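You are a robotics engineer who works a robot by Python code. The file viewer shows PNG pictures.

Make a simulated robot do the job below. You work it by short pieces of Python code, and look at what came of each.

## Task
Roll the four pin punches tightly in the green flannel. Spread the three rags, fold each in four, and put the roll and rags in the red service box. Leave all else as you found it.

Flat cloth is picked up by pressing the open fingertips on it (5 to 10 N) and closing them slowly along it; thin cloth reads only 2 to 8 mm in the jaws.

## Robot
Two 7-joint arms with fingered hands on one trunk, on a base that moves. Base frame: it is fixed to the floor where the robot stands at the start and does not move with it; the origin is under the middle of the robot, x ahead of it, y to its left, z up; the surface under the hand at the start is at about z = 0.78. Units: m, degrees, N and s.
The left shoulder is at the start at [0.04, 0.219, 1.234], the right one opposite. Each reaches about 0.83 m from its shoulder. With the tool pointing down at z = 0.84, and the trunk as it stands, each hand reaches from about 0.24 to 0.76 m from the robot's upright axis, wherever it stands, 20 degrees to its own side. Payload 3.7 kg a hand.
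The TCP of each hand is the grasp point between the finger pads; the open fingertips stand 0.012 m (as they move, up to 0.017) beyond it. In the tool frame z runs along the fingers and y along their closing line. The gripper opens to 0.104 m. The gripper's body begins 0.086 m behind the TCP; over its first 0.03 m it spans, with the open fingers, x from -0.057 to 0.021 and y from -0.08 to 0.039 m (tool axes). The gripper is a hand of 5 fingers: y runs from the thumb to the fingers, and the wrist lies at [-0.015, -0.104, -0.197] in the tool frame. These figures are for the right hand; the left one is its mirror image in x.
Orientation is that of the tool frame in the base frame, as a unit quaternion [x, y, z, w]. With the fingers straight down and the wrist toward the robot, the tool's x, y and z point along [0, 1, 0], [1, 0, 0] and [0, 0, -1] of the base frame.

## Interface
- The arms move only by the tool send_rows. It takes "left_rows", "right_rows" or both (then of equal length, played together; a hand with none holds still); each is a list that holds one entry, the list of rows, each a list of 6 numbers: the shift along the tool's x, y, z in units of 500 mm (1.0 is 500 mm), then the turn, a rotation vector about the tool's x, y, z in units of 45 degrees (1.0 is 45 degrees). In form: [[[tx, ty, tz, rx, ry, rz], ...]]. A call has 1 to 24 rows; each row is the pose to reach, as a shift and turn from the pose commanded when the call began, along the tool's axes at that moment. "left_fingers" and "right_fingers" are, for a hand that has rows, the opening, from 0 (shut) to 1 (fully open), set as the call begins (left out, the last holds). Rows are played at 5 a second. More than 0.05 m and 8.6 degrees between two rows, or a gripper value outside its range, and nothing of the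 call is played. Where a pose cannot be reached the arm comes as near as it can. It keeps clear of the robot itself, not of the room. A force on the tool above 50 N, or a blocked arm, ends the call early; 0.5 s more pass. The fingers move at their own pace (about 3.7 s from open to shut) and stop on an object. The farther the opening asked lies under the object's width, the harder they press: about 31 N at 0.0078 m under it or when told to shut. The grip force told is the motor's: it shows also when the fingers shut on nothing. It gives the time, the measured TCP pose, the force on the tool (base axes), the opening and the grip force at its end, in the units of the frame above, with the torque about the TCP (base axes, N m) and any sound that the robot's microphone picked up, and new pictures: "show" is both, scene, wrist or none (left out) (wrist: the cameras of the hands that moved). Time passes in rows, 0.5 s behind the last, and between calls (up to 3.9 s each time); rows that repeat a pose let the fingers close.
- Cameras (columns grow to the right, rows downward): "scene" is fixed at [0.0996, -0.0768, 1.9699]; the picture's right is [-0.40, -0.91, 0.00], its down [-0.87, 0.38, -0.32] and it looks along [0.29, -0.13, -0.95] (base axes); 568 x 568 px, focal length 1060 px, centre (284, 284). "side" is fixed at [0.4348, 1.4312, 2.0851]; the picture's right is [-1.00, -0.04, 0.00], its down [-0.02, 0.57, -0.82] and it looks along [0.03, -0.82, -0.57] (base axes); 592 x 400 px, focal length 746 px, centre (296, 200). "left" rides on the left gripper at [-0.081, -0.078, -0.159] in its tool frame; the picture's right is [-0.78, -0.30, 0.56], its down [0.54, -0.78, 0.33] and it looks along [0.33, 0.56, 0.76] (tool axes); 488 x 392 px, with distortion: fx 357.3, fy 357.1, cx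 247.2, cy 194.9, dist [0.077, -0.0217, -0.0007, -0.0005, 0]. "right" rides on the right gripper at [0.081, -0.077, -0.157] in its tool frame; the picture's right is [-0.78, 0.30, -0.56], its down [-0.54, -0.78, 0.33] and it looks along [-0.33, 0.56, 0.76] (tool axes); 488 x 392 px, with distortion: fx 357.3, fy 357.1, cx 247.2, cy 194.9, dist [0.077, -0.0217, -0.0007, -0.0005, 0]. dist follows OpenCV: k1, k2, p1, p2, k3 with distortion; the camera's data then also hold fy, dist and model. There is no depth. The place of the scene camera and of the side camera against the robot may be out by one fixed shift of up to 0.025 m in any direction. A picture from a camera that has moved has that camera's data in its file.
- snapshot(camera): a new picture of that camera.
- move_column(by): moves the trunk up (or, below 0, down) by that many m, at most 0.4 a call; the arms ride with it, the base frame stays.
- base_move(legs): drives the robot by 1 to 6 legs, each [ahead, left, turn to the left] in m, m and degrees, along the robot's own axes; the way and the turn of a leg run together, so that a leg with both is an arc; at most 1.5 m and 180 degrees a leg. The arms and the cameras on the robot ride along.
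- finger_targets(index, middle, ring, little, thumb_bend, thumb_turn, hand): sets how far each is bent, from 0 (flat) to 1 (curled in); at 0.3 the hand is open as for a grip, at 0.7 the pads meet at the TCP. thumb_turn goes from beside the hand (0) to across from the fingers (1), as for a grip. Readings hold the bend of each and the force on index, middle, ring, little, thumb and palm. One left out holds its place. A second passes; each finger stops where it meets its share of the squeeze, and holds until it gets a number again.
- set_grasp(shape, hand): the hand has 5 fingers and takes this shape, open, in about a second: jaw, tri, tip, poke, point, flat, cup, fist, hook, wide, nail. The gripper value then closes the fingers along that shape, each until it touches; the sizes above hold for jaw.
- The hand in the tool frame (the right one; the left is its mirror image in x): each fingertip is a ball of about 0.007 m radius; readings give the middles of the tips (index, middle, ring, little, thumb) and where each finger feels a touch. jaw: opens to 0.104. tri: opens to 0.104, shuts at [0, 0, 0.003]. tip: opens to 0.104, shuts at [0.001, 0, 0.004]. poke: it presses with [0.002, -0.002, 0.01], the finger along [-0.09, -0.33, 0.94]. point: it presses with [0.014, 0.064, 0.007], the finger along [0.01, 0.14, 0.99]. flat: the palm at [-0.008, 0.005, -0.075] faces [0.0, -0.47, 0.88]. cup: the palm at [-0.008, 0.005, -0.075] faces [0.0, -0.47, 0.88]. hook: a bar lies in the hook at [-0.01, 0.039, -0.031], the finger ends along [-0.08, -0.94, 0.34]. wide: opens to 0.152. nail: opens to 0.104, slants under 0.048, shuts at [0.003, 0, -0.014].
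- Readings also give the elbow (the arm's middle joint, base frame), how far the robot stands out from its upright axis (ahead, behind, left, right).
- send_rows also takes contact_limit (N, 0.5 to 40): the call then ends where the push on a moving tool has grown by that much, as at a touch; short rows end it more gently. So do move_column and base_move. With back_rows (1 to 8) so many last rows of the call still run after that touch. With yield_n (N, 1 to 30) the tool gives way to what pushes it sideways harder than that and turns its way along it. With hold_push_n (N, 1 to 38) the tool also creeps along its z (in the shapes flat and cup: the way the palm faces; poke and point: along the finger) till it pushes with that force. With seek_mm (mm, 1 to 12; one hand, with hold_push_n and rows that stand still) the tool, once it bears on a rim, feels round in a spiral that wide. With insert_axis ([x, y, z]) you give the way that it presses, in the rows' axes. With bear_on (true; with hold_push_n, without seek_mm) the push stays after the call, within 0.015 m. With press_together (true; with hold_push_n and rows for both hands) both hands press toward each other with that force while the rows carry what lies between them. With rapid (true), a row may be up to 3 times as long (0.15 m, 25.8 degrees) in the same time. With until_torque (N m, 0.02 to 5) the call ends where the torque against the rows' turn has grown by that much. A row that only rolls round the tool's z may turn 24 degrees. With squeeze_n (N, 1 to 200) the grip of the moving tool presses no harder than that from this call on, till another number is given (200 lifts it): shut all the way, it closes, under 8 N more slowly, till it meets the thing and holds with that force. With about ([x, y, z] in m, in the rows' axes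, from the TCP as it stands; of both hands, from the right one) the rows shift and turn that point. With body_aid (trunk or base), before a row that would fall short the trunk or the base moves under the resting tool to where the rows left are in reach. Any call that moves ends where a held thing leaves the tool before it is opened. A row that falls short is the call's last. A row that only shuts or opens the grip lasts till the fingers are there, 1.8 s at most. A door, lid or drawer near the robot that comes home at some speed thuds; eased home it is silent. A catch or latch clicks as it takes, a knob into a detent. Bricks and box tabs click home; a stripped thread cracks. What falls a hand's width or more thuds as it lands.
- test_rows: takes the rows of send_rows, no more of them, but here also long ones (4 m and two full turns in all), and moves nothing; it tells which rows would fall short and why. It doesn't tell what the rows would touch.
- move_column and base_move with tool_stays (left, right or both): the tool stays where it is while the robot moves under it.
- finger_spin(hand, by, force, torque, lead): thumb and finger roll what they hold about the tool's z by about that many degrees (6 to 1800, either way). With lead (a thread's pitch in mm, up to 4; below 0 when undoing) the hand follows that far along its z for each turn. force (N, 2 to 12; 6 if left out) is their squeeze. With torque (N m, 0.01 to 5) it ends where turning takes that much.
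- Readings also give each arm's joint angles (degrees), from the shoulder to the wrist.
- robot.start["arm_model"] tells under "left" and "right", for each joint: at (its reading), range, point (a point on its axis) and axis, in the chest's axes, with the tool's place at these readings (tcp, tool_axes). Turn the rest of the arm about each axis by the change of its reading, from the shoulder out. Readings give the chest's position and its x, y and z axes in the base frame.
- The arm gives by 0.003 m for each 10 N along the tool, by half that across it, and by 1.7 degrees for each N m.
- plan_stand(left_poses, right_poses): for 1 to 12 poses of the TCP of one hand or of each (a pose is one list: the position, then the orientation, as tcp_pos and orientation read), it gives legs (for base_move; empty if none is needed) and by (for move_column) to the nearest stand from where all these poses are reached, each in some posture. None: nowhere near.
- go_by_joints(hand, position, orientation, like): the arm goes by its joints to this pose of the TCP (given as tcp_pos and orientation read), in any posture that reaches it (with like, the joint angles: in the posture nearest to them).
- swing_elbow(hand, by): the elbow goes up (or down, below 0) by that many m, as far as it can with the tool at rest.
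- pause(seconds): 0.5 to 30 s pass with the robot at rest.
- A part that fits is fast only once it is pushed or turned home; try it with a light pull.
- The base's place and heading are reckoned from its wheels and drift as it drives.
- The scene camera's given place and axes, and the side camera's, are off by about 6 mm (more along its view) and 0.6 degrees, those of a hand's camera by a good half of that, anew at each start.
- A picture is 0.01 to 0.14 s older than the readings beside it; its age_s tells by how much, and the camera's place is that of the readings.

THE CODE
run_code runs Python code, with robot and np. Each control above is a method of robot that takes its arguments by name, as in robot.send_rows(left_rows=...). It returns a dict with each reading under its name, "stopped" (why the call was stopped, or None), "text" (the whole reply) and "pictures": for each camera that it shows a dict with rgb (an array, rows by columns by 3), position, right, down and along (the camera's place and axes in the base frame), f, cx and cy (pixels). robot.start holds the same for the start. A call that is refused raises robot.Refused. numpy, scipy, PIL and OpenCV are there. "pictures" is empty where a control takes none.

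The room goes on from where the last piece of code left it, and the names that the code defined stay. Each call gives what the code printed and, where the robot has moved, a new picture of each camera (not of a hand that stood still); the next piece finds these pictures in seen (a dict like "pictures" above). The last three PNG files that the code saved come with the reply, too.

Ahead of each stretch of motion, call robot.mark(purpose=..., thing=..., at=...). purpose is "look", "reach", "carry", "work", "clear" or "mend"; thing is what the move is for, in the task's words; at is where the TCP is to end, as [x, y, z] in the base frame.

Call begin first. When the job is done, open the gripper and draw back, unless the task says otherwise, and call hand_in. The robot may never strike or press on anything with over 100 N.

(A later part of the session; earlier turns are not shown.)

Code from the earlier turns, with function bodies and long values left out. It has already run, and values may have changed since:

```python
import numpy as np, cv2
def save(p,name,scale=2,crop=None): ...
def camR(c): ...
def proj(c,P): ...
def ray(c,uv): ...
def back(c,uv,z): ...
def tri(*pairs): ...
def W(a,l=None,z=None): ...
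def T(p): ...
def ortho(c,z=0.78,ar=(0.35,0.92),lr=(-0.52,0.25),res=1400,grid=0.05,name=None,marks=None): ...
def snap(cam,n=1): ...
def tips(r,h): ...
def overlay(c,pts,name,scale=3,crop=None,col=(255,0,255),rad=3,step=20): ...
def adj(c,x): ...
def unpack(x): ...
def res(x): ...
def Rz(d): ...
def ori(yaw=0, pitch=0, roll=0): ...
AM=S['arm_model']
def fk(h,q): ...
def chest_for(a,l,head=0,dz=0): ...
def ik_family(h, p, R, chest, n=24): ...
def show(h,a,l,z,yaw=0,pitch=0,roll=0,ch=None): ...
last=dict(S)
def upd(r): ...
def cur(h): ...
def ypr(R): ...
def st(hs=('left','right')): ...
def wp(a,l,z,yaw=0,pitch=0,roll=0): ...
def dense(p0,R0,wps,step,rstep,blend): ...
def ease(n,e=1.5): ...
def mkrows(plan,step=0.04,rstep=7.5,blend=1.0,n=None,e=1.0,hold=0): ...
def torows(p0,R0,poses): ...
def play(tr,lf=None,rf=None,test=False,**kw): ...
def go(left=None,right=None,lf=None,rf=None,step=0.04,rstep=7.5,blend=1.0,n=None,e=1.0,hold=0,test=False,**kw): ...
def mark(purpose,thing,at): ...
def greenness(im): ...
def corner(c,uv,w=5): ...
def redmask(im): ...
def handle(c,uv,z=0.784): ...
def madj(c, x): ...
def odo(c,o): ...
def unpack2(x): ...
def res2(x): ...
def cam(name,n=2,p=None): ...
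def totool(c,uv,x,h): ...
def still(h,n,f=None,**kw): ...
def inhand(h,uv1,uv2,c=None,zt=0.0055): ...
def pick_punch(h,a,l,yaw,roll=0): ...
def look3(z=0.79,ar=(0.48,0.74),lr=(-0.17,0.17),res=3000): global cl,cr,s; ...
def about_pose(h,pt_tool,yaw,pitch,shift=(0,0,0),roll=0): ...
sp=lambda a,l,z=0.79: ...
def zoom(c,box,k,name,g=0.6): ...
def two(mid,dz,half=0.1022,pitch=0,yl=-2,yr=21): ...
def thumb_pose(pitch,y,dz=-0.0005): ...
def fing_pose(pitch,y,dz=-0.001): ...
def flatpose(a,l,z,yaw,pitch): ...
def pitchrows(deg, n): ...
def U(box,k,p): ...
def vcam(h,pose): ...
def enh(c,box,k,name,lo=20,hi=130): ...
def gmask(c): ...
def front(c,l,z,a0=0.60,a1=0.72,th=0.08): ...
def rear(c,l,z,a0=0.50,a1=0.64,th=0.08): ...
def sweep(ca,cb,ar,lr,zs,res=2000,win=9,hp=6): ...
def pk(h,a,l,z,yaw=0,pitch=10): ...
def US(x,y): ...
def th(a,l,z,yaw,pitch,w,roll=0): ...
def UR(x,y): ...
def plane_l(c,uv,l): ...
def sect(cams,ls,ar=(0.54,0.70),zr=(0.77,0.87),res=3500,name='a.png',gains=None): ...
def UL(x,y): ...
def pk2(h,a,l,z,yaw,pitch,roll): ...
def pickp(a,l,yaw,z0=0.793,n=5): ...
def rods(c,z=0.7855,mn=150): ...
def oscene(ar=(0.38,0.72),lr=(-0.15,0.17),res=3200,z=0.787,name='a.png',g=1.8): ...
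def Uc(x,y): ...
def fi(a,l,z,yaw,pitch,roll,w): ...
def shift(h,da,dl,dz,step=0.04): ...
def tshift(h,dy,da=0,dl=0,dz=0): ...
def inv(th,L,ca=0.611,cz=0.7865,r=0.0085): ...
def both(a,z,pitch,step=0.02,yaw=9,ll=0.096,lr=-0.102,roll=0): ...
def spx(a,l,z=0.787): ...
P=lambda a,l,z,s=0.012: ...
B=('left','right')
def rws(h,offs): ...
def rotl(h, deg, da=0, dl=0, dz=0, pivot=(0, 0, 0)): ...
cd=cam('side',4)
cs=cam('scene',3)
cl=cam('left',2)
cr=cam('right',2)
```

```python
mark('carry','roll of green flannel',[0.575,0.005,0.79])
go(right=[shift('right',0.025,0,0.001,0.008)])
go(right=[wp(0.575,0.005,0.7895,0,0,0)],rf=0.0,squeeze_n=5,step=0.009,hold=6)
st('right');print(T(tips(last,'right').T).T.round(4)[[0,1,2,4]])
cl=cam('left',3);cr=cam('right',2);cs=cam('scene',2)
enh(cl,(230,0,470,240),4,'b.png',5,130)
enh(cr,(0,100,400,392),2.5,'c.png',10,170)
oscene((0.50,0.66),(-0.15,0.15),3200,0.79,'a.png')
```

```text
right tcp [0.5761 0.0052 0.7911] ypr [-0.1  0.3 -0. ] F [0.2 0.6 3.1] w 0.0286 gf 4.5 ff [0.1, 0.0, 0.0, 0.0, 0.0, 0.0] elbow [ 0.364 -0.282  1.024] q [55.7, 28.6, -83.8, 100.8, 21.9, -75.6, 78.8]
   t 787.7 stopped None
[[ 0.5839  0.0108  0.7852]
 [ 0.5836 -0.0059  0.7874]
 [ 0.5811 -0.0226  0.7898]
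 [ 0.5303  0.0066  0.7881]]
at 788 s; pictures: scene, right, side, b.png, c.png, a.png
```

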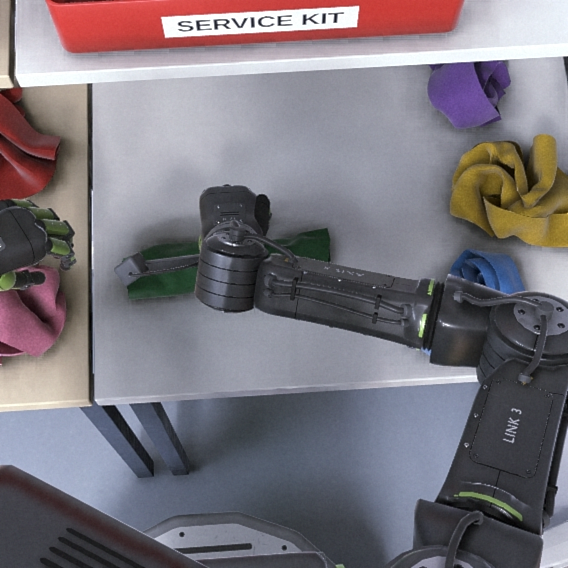

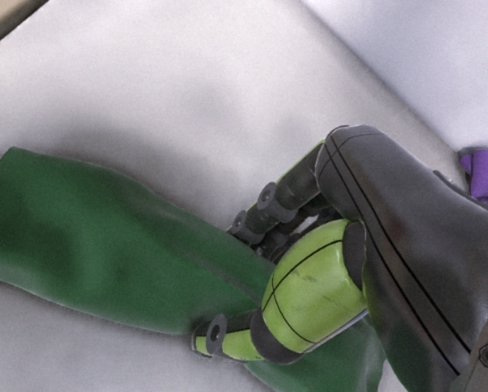

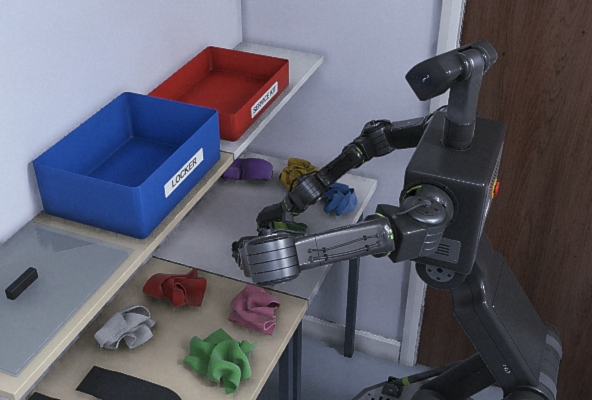

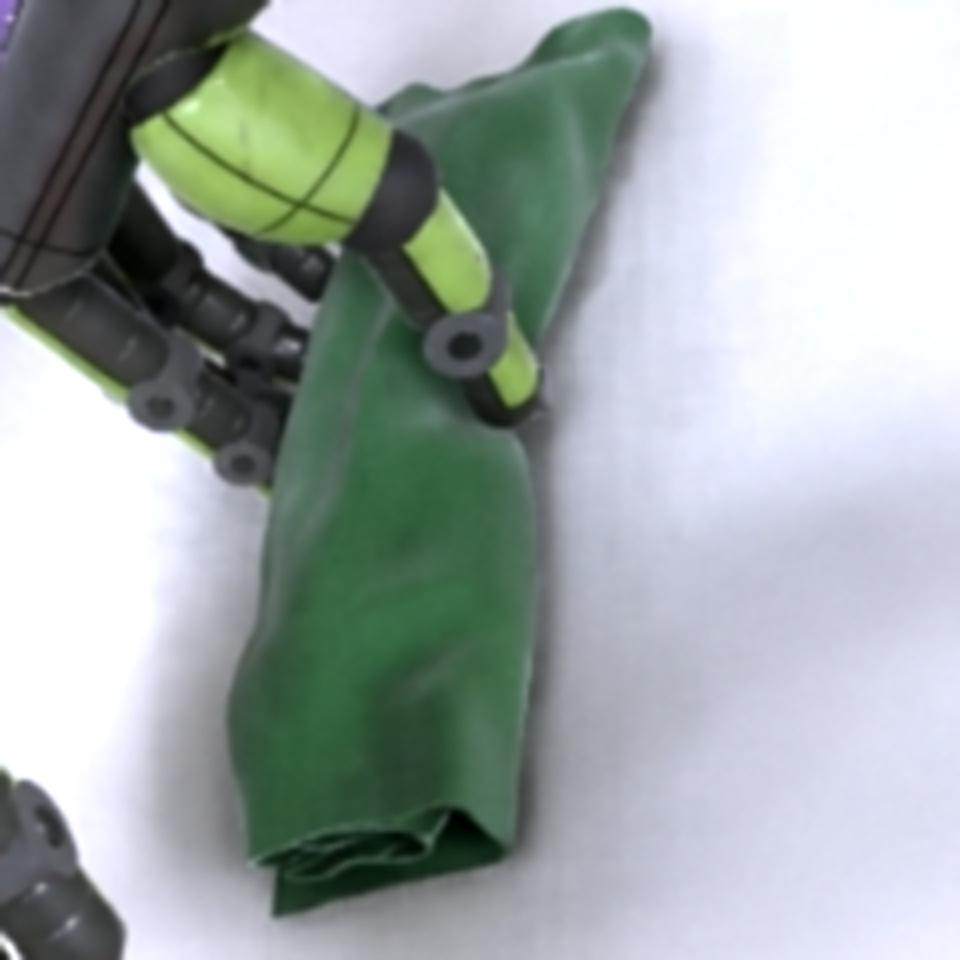

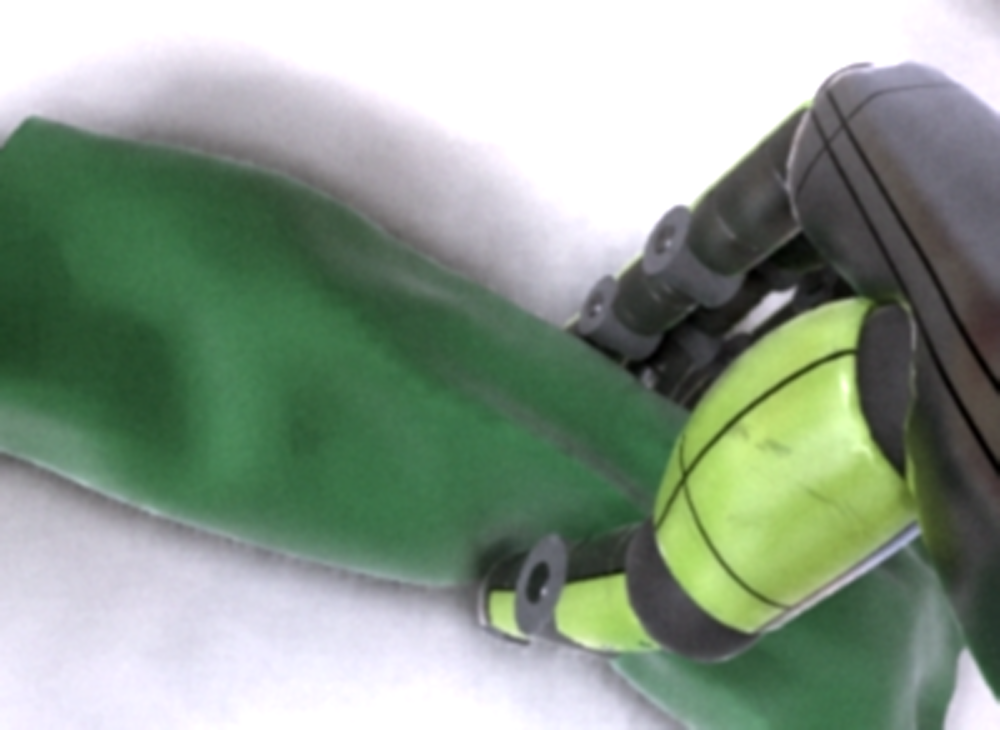

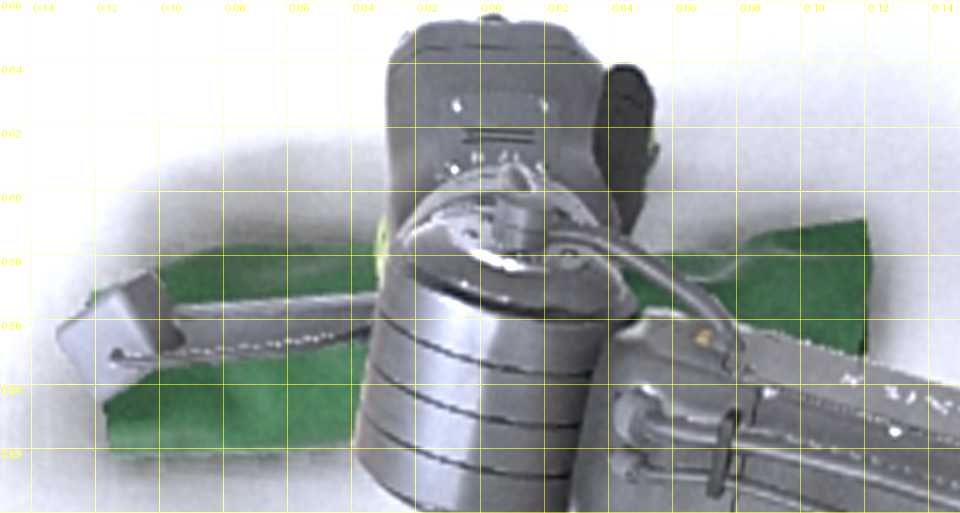

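```python
mark('reach','ends of the flannel roll',[0.555,-0.105,0.83])
go(right=[shift('right',-0.006,0,0.002)],rf=0.6,n=2,hold=2,squeeze_n=26)
go(right=[shift('right',0,0,0.04,0.02),wp(0.55,-0.16,0.86,12,5,0)],step=0.035,hold=1)
st('right')
cl=cam('left',3);cr=cam('right',3);cs=cam('scene',3)
enh(cl,(230,0,470,240),4,'b.png',5,130)
enh(cr,(0,140,230,392),3.8,'c.png',10,150)
oscene((0.48,0.64),(-0.15,0.15),3200,0.79,'a.png')
```

```text
right tcp [ 0.5562 -0.1157  0.8545] ypr [ 9.3  4.2 -0. ] F [-0.2  0.2  0.5] w 0.0619 gf 0.0 ff [0.1, 0.0, 0.1, 0.1, 0.0, 0.0] elbow [ 0.292 -0.401  1.089] q [59.1, 56.3, -81.7, 118.9, 29.2, -61.3, 66.0]
   t 791.5 stopped stopped in row 8 (right hand): the arm was blocked (forearm on something outside); the commanded pose is now the measured one
at 791 s; pictures: scene, right, side, b.png, c.png, a.png
```

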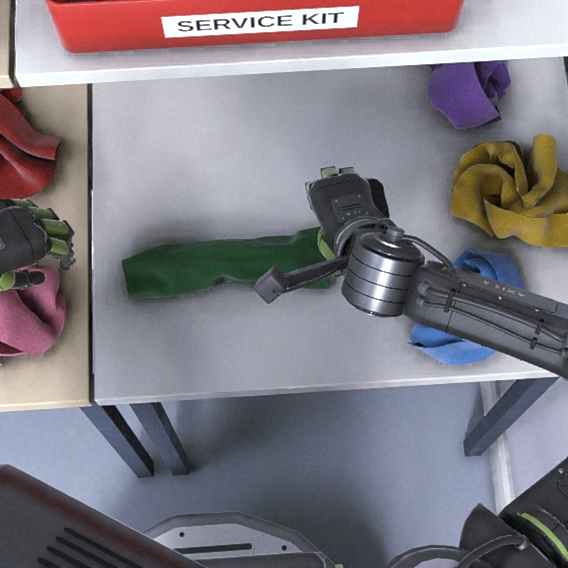

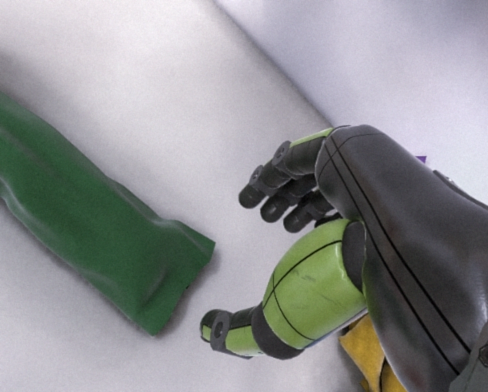

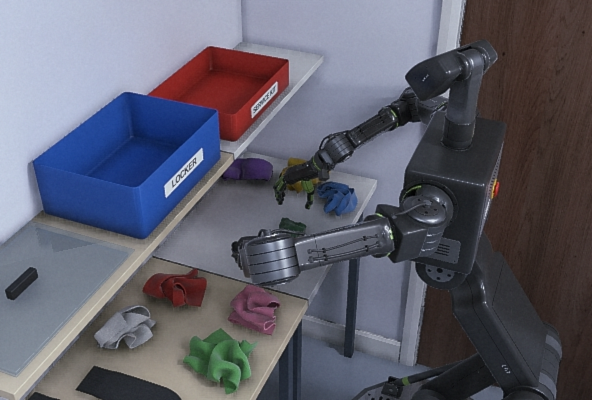

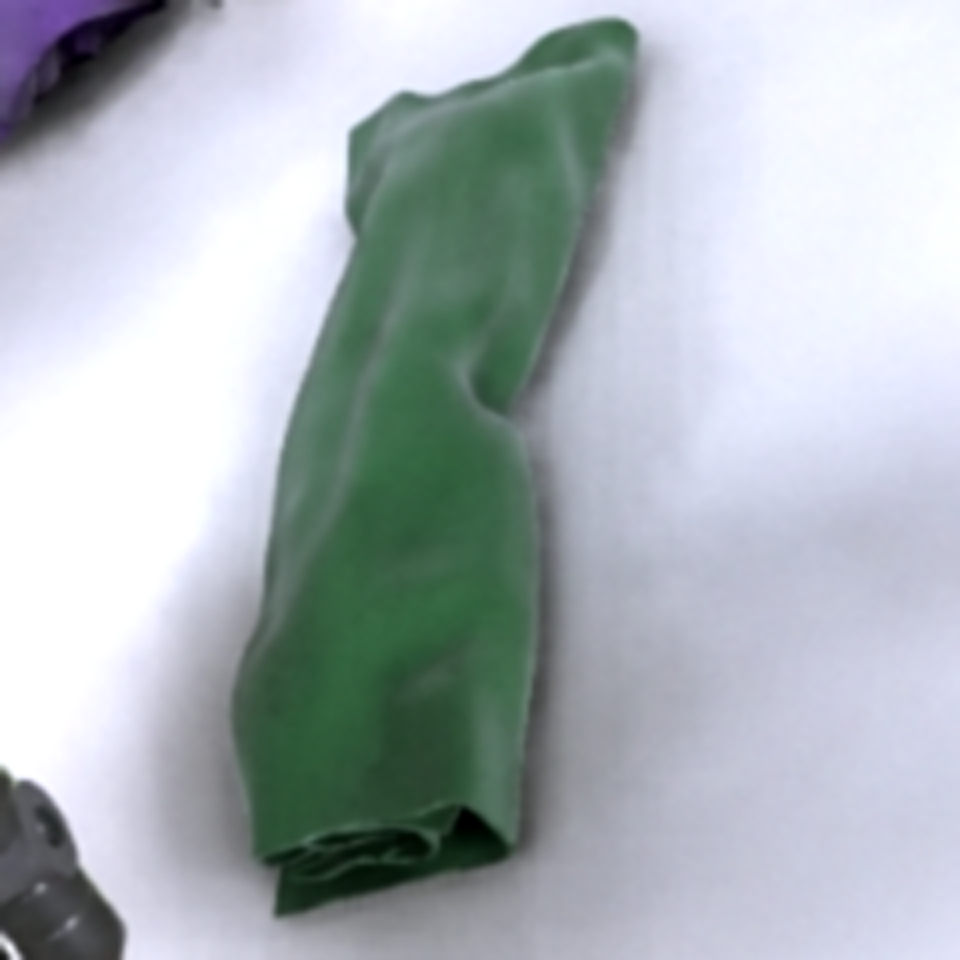

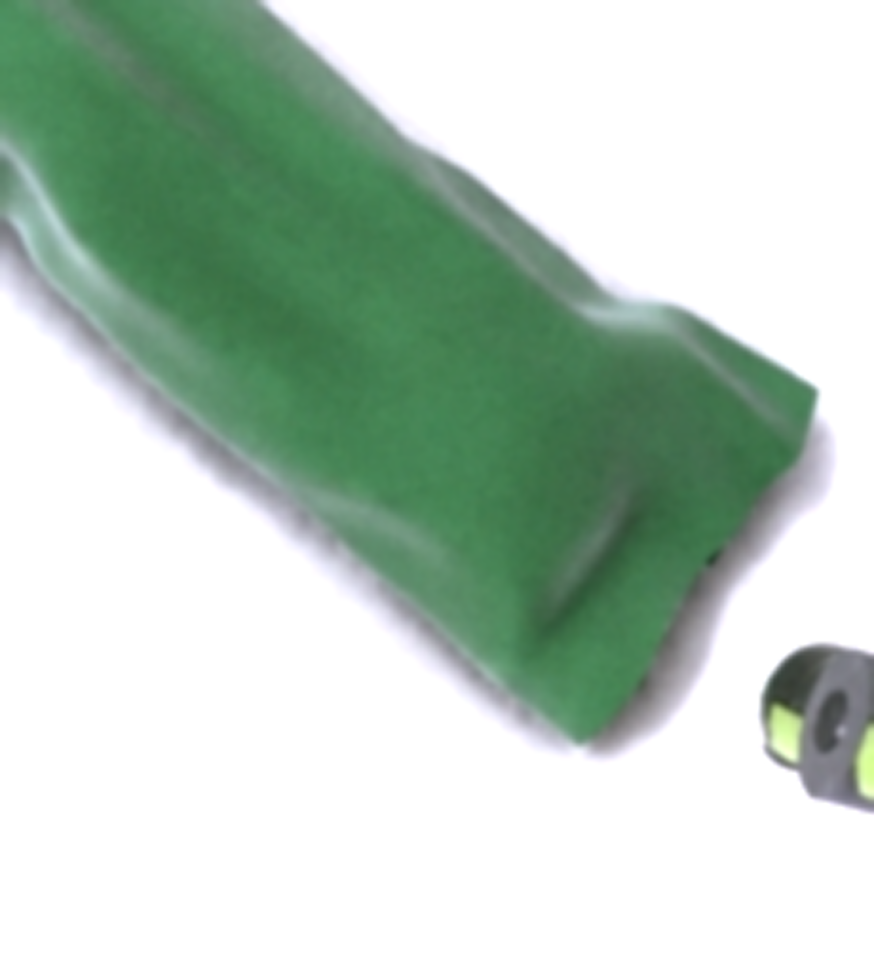

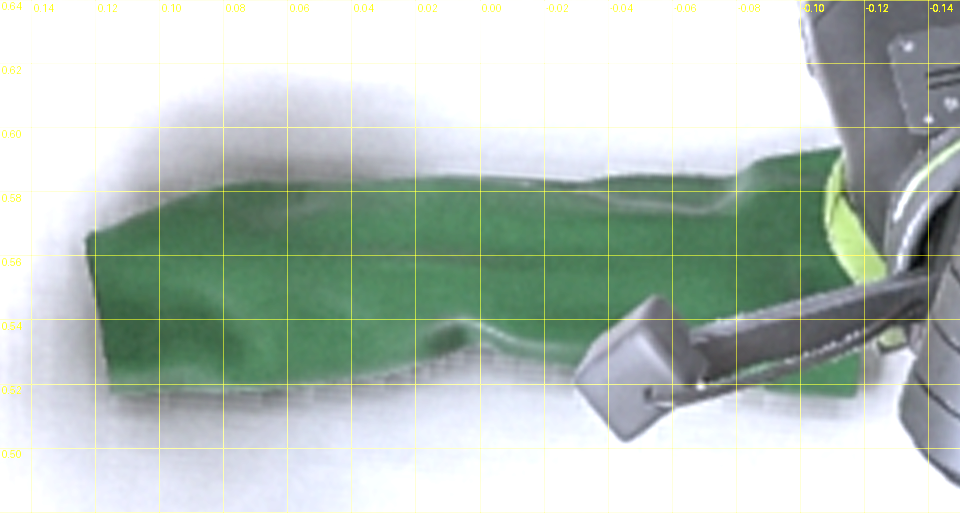

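```python
mark('mend','right elbow off the wall',[0.556,-0.116,0.855])
upd(robot.swing_elbow(hand='right',by=-0.15))
st('right')
```

```text
right tcp [ 0.5561 -0.1172  0.8538] ypr [ 9.3  4.2 -0. ] F [-0.3  0.4  0.5] w 0.0619 gf 0.1 ff [0.0, 0.0, 0.0, 0.0, 0.1, 0.1] elbow [ 0.284 -0.399  1.069] q [52.2, 55.3, -73.3, 118.9, 28.9, -63.6, 61.8]
   t 792.5 stopped stopped (right hand): the arm was blocked; the commanded pose is now the measured one
at 792 s; pictures: scene, side
```

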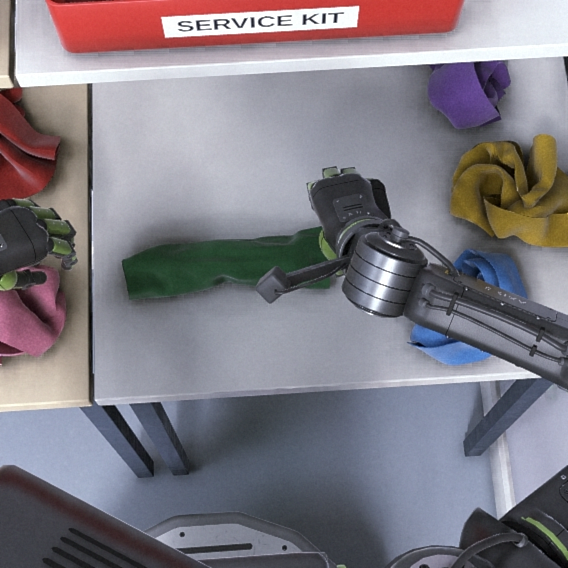

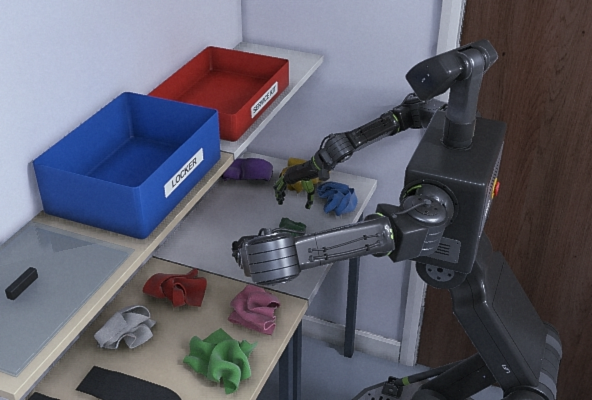

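```python
go(right=[wp(0.558,-0.075,0.852,0,2,0)],step=0.02)
st('right')
if T(last['right_elbow'])[1]>-0.385:
    upd(robot.swing_elbow(hand='right',by=-0.14))
    st('right')
```

```text
right tcp [ 0.5577 -0.075   0.8529] ypr [-0.1  2.2 -0.3] F [-0.3  0.2  0.3] w 0.0619 gf 0.0 ff [0.1, 0.0, 0.0, 0.0, 0.0, 0.0] elbow [ 0.32  -0.356  1.043] q [52.6, 44.1, -72.9, 117.0, 25.1, -78.9, 71.5]
   t 793.7 stopped None
right tcp [ 0.5579 -0.0742  0.8525] ypr [-0.1  1.9  0.1] F [-0.1  0.6  0.6] w 0.0619 gf 0.0 ff [0.1, 0.0, 0.0, 0.0, 0.1, 0.1] elbow [ 0.241 -0.247  0.906] q [19.2, 19.5, -27.2, 116.8, 7.1, -90.1, 32.8]
   t 795.2 stopped None
at 795 s; pictures: scene, right, side
```

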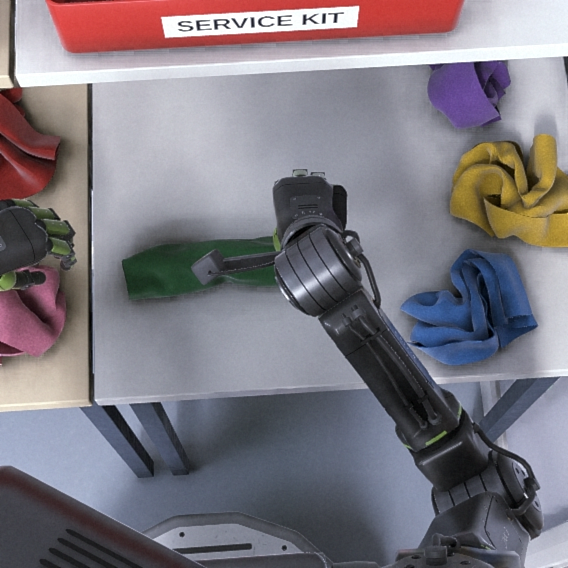

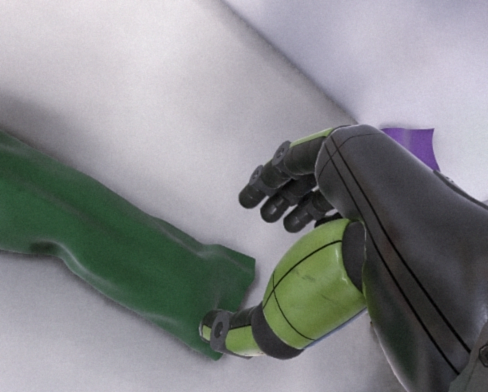

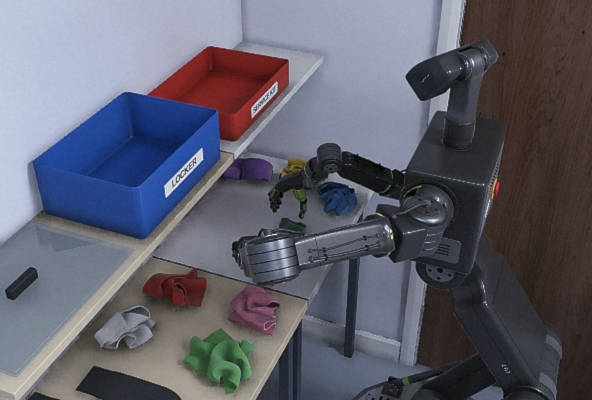

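```python
def shoulder(h):
    cp=np.array(last['chest position']);cR=np.array(last['chest axes']).T
    return cp+cR@np.array(AM[h]['point'][1])
WR={'right':np.array([-0.015,-0.104,-0.197]),'left':np.array([0.015,-0.104,-0.197])}
def swivel(h,p,R,e):
    s=shoulder(h);w=p+R@WR[h]-s;d=np.linalg.norm(w);w/=d
    dn=np.array([0,0,-1.]);dn-=w*(dn@w);dn/=np.linalg.norm(dn);o=np.cross(w,dn)*(1 if h=='left' else -1)
    return np.degrees(np.arctan2((e-s)@o,(e-s)@dn))
def elbow_at(h,p,R,sw):
    s=shoulder(h);p0,R0=cur(h);e0=np.array(last[h+'_elbow']);L1=np.linalg.norm(e0-s);L2=np.linalg.norm(p0+R0@WR[h]-e0)
    w=p+R@WR[h]-s;d=np.linalg.norm(w);w/=d
    x=np.clip((L1**2-L2**2+d*d)/(2*d),-L1,L1);r=np.sqrt(L1**2-x*x)
    dn=np.array([0,0,-1.]);dn-=w*(dn@w);dn/=np.linalg.norm(dn);o=np.cross(w,dn)*(1 if h=='left' else -1)
    return s+w*x+r*(dn*np.cos(np.radians(sw))+o*np.sin(np.radians(sw)))
_play=play if 'play0' not in globals() else play0
play0=_play
def play(tr,lf=None,rf=None,test=False,lim=-0.372,**kw):
    if 'right' in tr:
        sw=swivel('right',*cur('right'),np.array(last['right_elbow']))
        m=min(T(elbow_at('right',x[0],x[1],sw+6))[1] for x in tr['right'])
        if test: print('swivel',round(sw),'elbow l min',round(m,3))
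        elif m<lim: raise RuntimeError(f'right elbow would reach l={m:.3f} (swivel {sw:.0f})')
    return play0(tr,lf,rf,test,**kw)
print(swivel('right',*cur('right'),np.array(last['right_elbow'])),swivel('right',*wp(0.5761,0.0052,0.7911,0,0,0),W(0.364,-0.282,1.024)),swivel('right',*wp(0.5562,-0.1157,0.8545,9.3,4.2,0),W(0.292,-0.401,1.089)))
mark('reach','ends of the flannel roll',[0.558,0.099,0.797])
go(right=[wp(0.566,-0.103,0.83,8,-3,0)],rf=0.53,step=0.02)
go(left=[wp(0.552,0.125,0.86,-20,4,0),wp(0.558,0.099,0.828,-8,-2,0),wp(0.558,0.099,0.7975,-8,-2,0)+(0.008,)],
   right=[wp(0.566,-0.103,0.7930,8,-3,0)+(0.004,)],lf=0.45,step=0.03,hold=1)
st()
for h in B: print(T(tips(last,h).T).T.round(4)[[0,1,2,4]])
cl=cam('left',2);cr=cam('right',2)
enh(cl,(120,100,420,392),3,'b.png',5,130)
enh(cr,(70,100,370,392),3,'c.png',10,170)
```

```text
28.415728764062237 73.89163608746658 85.75320572456657
left tcp [0.5576 0.098  0.7978] ypr [-8.  -2.1 -0.1] F [-0.  -0.5  0.8] w 0.046 gf 0.0 ff [0.0, 0.0, 0.0, 0.1, 0.1, 0.0] elbow [0.381 0.405 1.045] q [61.8, 24.9, -90.5, 100.8, 28.0, -72.3, 76.9]
right tcp [ 0.5652 -0.1028  0.7924] ypr [ 8.1 -3.1 -0.3] F [-0.2  0.3  0.5] w 0.0543 gf 0.1 ff [0.1, 0.0, 0.0, 0.0, 0.1, 0.1] elbow [ 0.229 -0.27   0.91 ] q [17.3, 23.9, -25.5, 106.7, 16.9, -79.1, 22.8]
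   t 799.4 stopped None
[[0.586  0.0874 0.793 ]
 [0.5887 0.1046 0.7924]
 [0.5922 0.1216 0.7969]
 [0.5269 0.1021 0.7964]]
[[ 0.5977 -0.092   0.7867]
 [ 0.5996 -0.1091  0.7865]
 [ 0.6055 -0.126   0.7906]
 [ 0.5291 -0.1077  0.7913]]
at 799 s; pictures: scene, right, left, side, b.png, c.png
```

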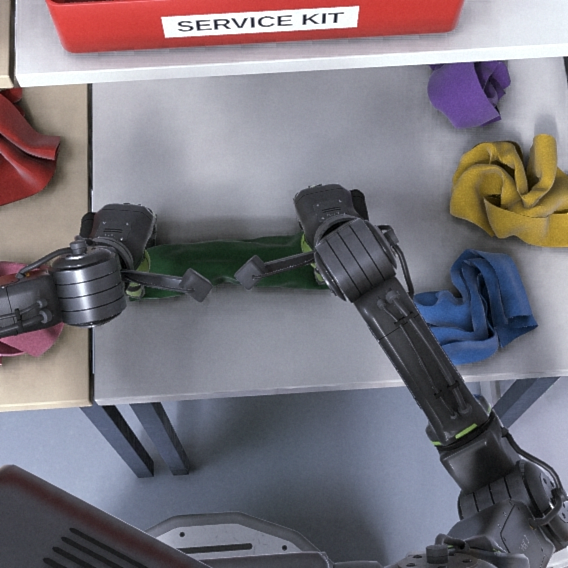

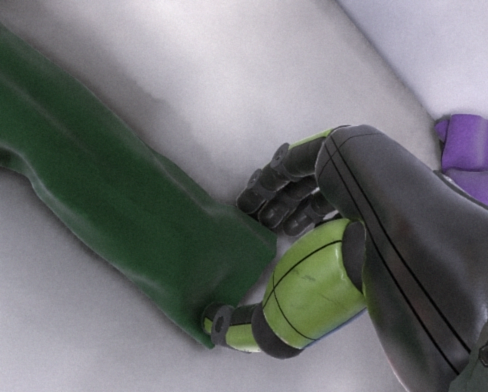

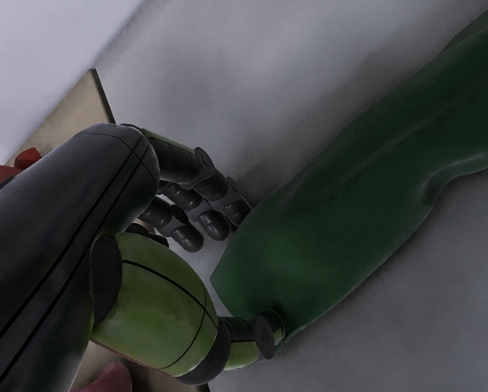

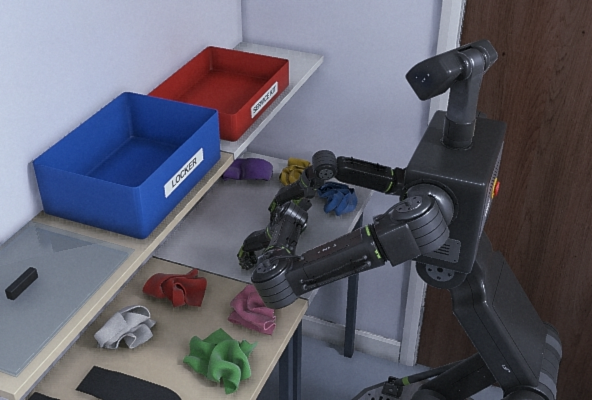

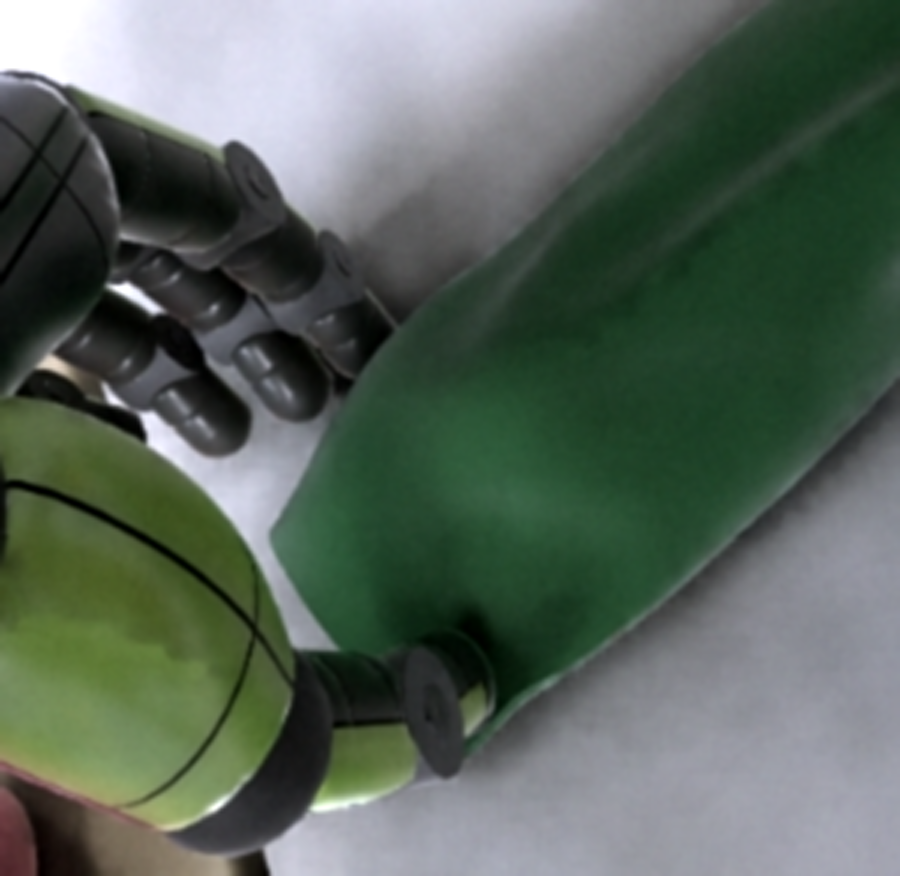

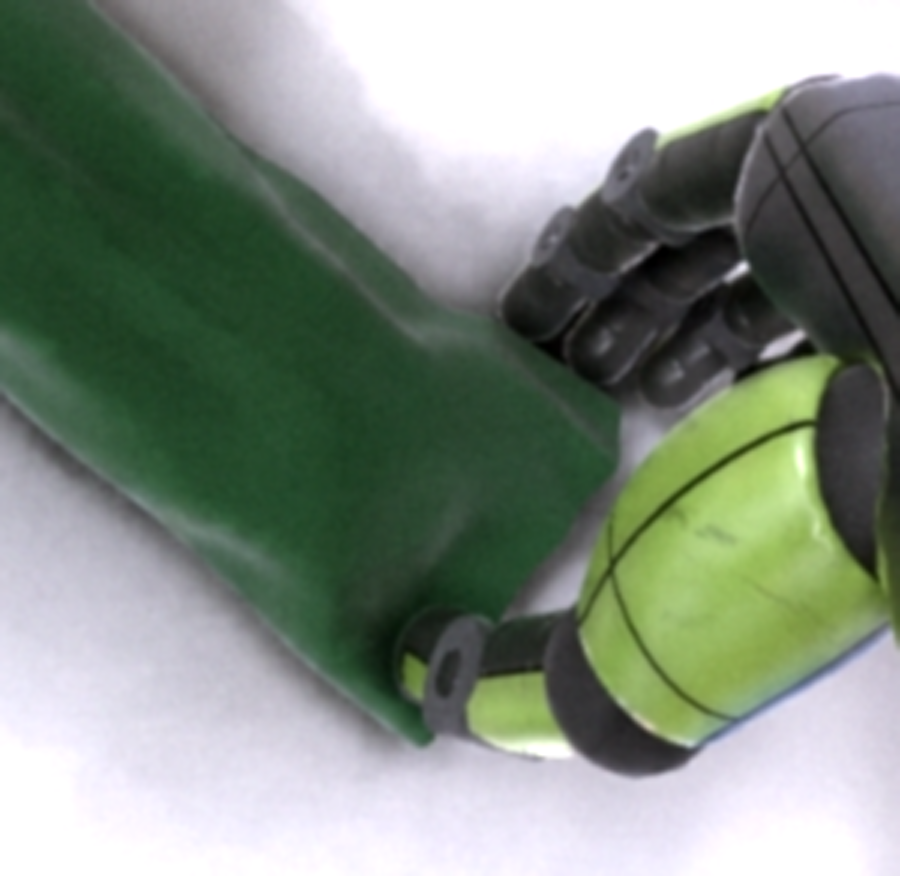

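```python
mark('work','ends of the flannel roll',[0.558,0.099,0.82])
go(left=[shift('left',0,0,-0.0015)],right=[shift('right',0,0,0.0)],lf=0.0,rf=0.0,squeeze_n=26,n=2,hold=10)
st()
for h in B: print(T(tips(last,h).T).T.round(4)[[0,1,2,4]])
for dz in (0.012,0.010):
    go(left=[shift('left',0,0,dz,0.004)],right=[shift('right',0,0,dz,0.004)],hold=3)
    st()
for h in B: print(T(tips(last,h).T).T.round(4)[[0,1,2,4]])
cl=cam('left',2);cr=cam('right',2);cs=cam('scene',2)
enh(cl,(120,30,488,392),2.5,'b.png',5,130)
enh(cr,(0,30,370,392),2.5,'c.png',10,170)
zoom(cs,(90,190,370,340),3.5,'a.png',0.5)
```

```text
left tcp [0.5576 0.0977 0.7981] ypr [-8.  -2.1 -0.1] F [-0.  -0.5  3.5] w 0.0 gf 26.2 ff [0.0, 0.0, 0.0, 0.1, 0.0, 0.0] elbow [0.381 0.405 1.045] q [61.7, 24.9, -90.4, 100.8, 28.0, -72.3, 76.9]
right tcp [ 0.5653 -0.1032  0.7933] ypr [ 8.  -2.9 -0.3] F [-0.1 -0.1  2.3] w 0.0 gf 26.1 ff [0.0, 0.0, 0.1, 0.0, 0.1, 0.1] elbow [ 0.23  -0.27   0.911] q [17.3, 24.0, -25.4, 106.8, 16.9, -79.1, 22.8]
   t 804.4 stopped None
[[0.5634 0.0914 0.7933]
 [0.564  0.1073 0.7925]
 [0.5616 0.1256 0.7975]
 [0.5493 0.0968 0.7943]]
[[ 0.5708 -0.0949  0.7877]
 [ 0.5689 -0.1159  0.7882]
 [ 0.5675 -0.1312  0.7927]
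 [ 0.555  -0.1031  0.7899]]
left tcp [0.5577 0.0976 0.8081] ypr [-8.  -2.1 -0.1] F [-0.  -0.8 -0.1] w 0.0 gf 25.9 ff [0.1, 0.0, 0.0, 0.0, 0.0, 0.1] elbow [0.384 0.406 1.052] q [63.5, 25.2, -90.9, 102.1, 29.5, -73.2, 77.4]
right tcp [ 0.5656 -0.1034  0.8038] ypr [ 8.  -2.9 -0.3] F [ 0.   0.9 -0.7] w 0.0 gf 25.8 ff [0.1, 0.0, 0.0, 0.1, 0.0, 0.1] elbow [ 0.234 -0.272  0.912] q [18.1, 24.2, -25.0, 108.2, 17.6, -81.1, 22.9]
   t 806.5 stopped None
left tcp [0.5581 0.0971 0.8182] ypr [-8.  -2.1 -0.1] F [-0.1 -1.4 -1. ] w 0.0 gf 25.5 ff [0.1, 0.0, 0.0, 0.0, 0.0, 0.0] elbow [0.386 0.407 1.056] q [64.3, 25.3, -90.1, 103.0, 30.6, -74.4, 77.0]
right tcp [ 0.5657 -0.103   0.8141] ypr [ 8.  -3.1 -0.3] F [-0.5  1.2 -1.6] w 0.0 gf 26.0 ff [0.0, 0.0, 0.0, 0.0, 0.1, 0.1] elbow [ 0.237 -0.272  0.914] q [19.0, 24.2, -24.8, 109.3, 18.1, -83.0, 23.0]
   t 808.0 stopped None
[[0.5639 0.0907 0.8134]
 [0.5645 0.1066 0.8126]
 [0.5621 0.125  0.8176]
 [0.5497 0.0961 0.8144]]
[[ 0.5712 -0.0947  0.8085]
 [ 0.5685 -0.1153  0.8104]
 [ 0.5678 -0.131   0.8136]
 [ 0.5563 -0.1023  0.8114]]
at 808 s; pictures: scene, right, left, side, b.png, c.png, a.png
```

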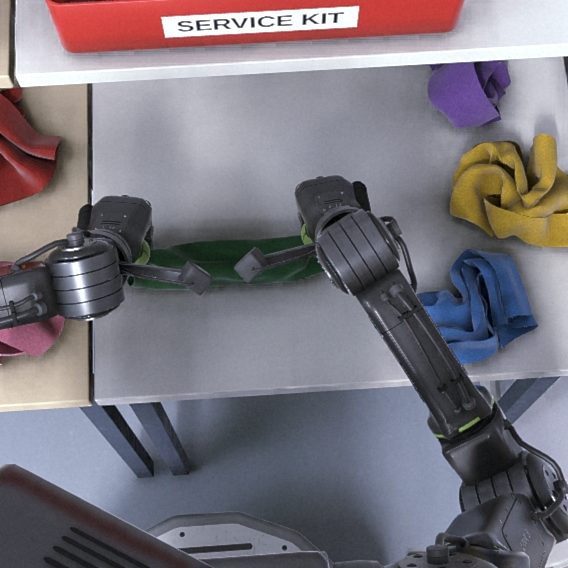

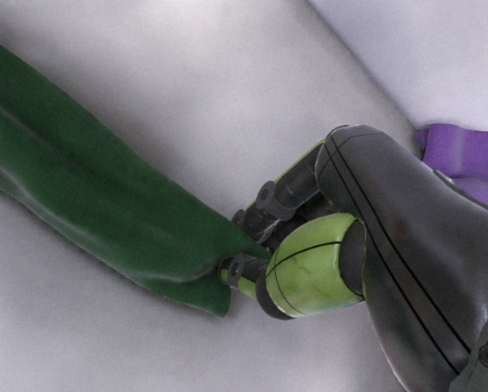

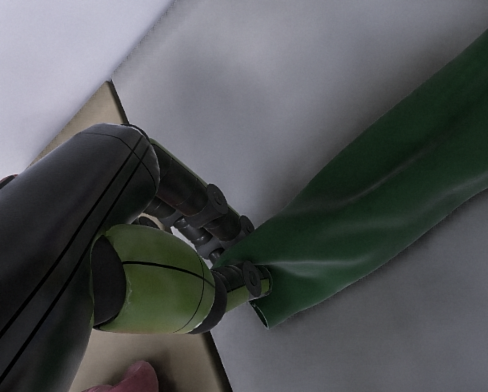

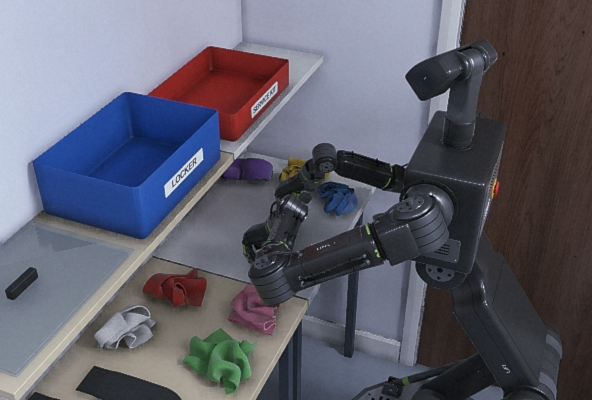

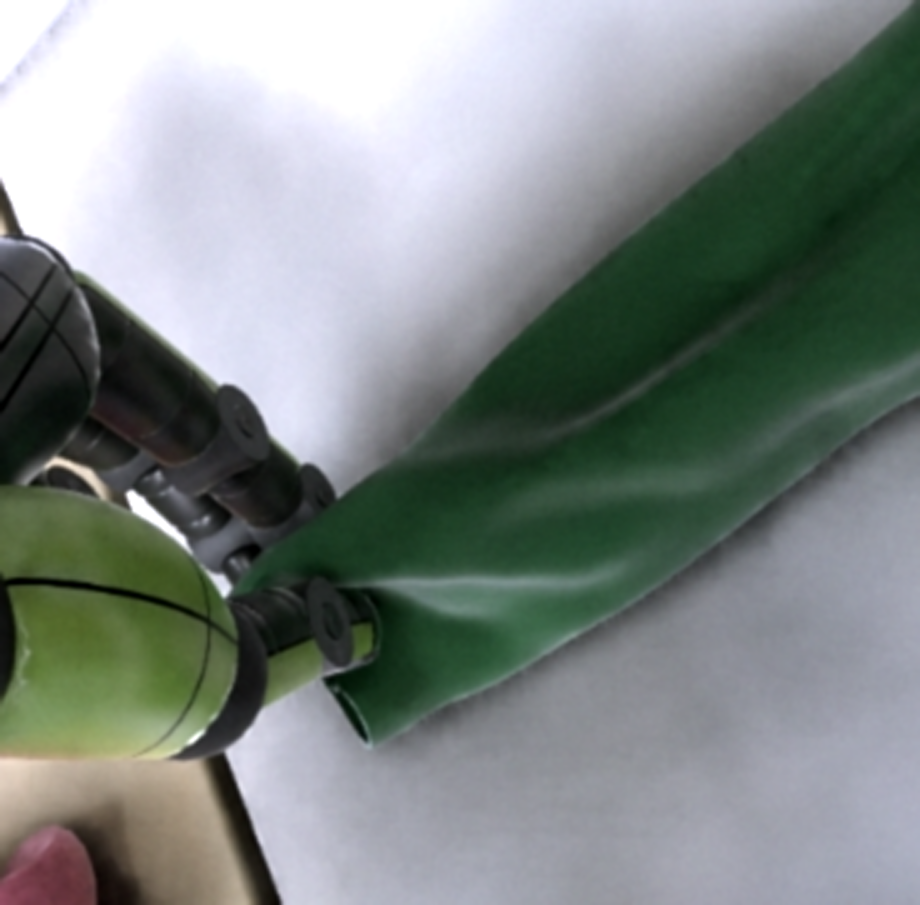

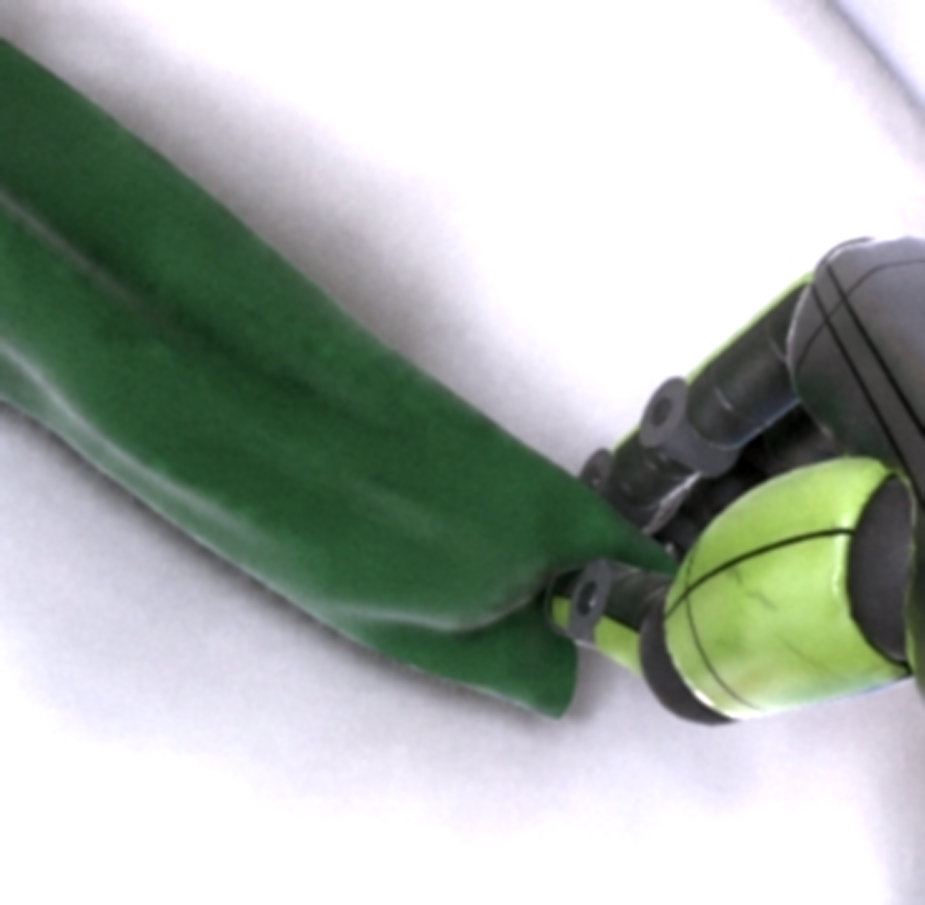

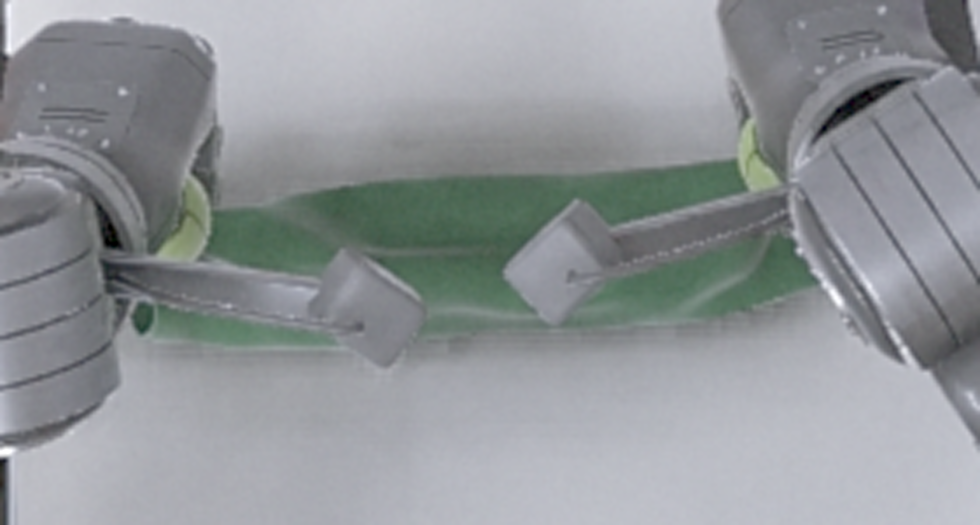

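```python
for dz in (0.010,0.012):
    go(left=[shift('left',0,0,dz,0.004)],right=[shift('right',0,0,dz*0.8,0.004)],hold=3)
    st()
for h in B: print(T(tips(last,h).T).T.round(4)[[0,1,2,4]])
cl=cam('left',2);cr=cam('right',2);cs=cam('scene',2);cd=cam('side',3)
enh(cl,(120,30,488,392),2.5,'b.png',5,130)
enh(cr,(0,30,370,392),2.5,'c.png',10,170)
zoom(cs,(90,190,370,340),3.5,'a.png',0.5)
```

```text
left tcp [0.5577 0.0964 0.8283] ypr [-8.  -2.1 -0.1] F [-0.1 -2.  -1.3] w 0.0 gf 25.9 ff [0.0, 0.0, 0.0, 0.0, 0.0, 0.0] elbow [0.388 0.408 1.06 ] q [65.1, 25.4, -89.4, 104.0, 31.5, -75.6, 76.7]
right tcp [ 0.5657 -0.1034  0.8229] ypr [ 8.  -2.9 -0.3] F [-0.3  1.8 -1.8] w 0.0 gf 26.1 ff [0.0, 0.1, 0.1, 0.0, 0.0, 0.0] elbow [ 0.241 -0.272  0.915] q [19.7, 24.3, -24.5, 110.2, 18.6, -84.5, 23.1]
   t 809.5 stopped None
left tcp [0.5582 0.0969 0.8393] ypr [-8.  -2.1 -0.1] F [-0.  -2.2 -2.4] w 0.0 gf 26.5 ff [0.0, 0.0, 0.0, 0.0, 0.0, 0.0] elbow [0.389 0.41  1.065] q [66.0, 25.7, -88.6, 105.1, 32.7, -76.8, 76.3]
right tcp [ 0.5658 -0.1027  0.8322] ypr [ 8.  -2.9 -0.3] F [-0.1  2.1 -1.9] w 0.0 gf 25.8 ff [0.0, 0.0, 0.0, 0.1, 0.0, 0.1] elbow [ 0.245 -0.272  0.917] q [20.6, 24.2, -24.3, 111.1, 19.1, -86.2, 23.2]
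   t 811.2 stopped None
[[0.564  0.0905 0.8345]
 [0.5646 0.1065 0.8337]
 [0.5621 0.1248 0.8387]
 [0.5498 0.0959 0.8355]]
[[ 0.5713 -0.0944  0.8266]
 [ 0.5686 -0.1149  0.8285]
 [ 0.568  -0.1307  0.8316]
 [ 0.5564 -0.102   0.8294]]
at 811 s; pictures: scene, right, left, side, b.png, c.png, a.png
```

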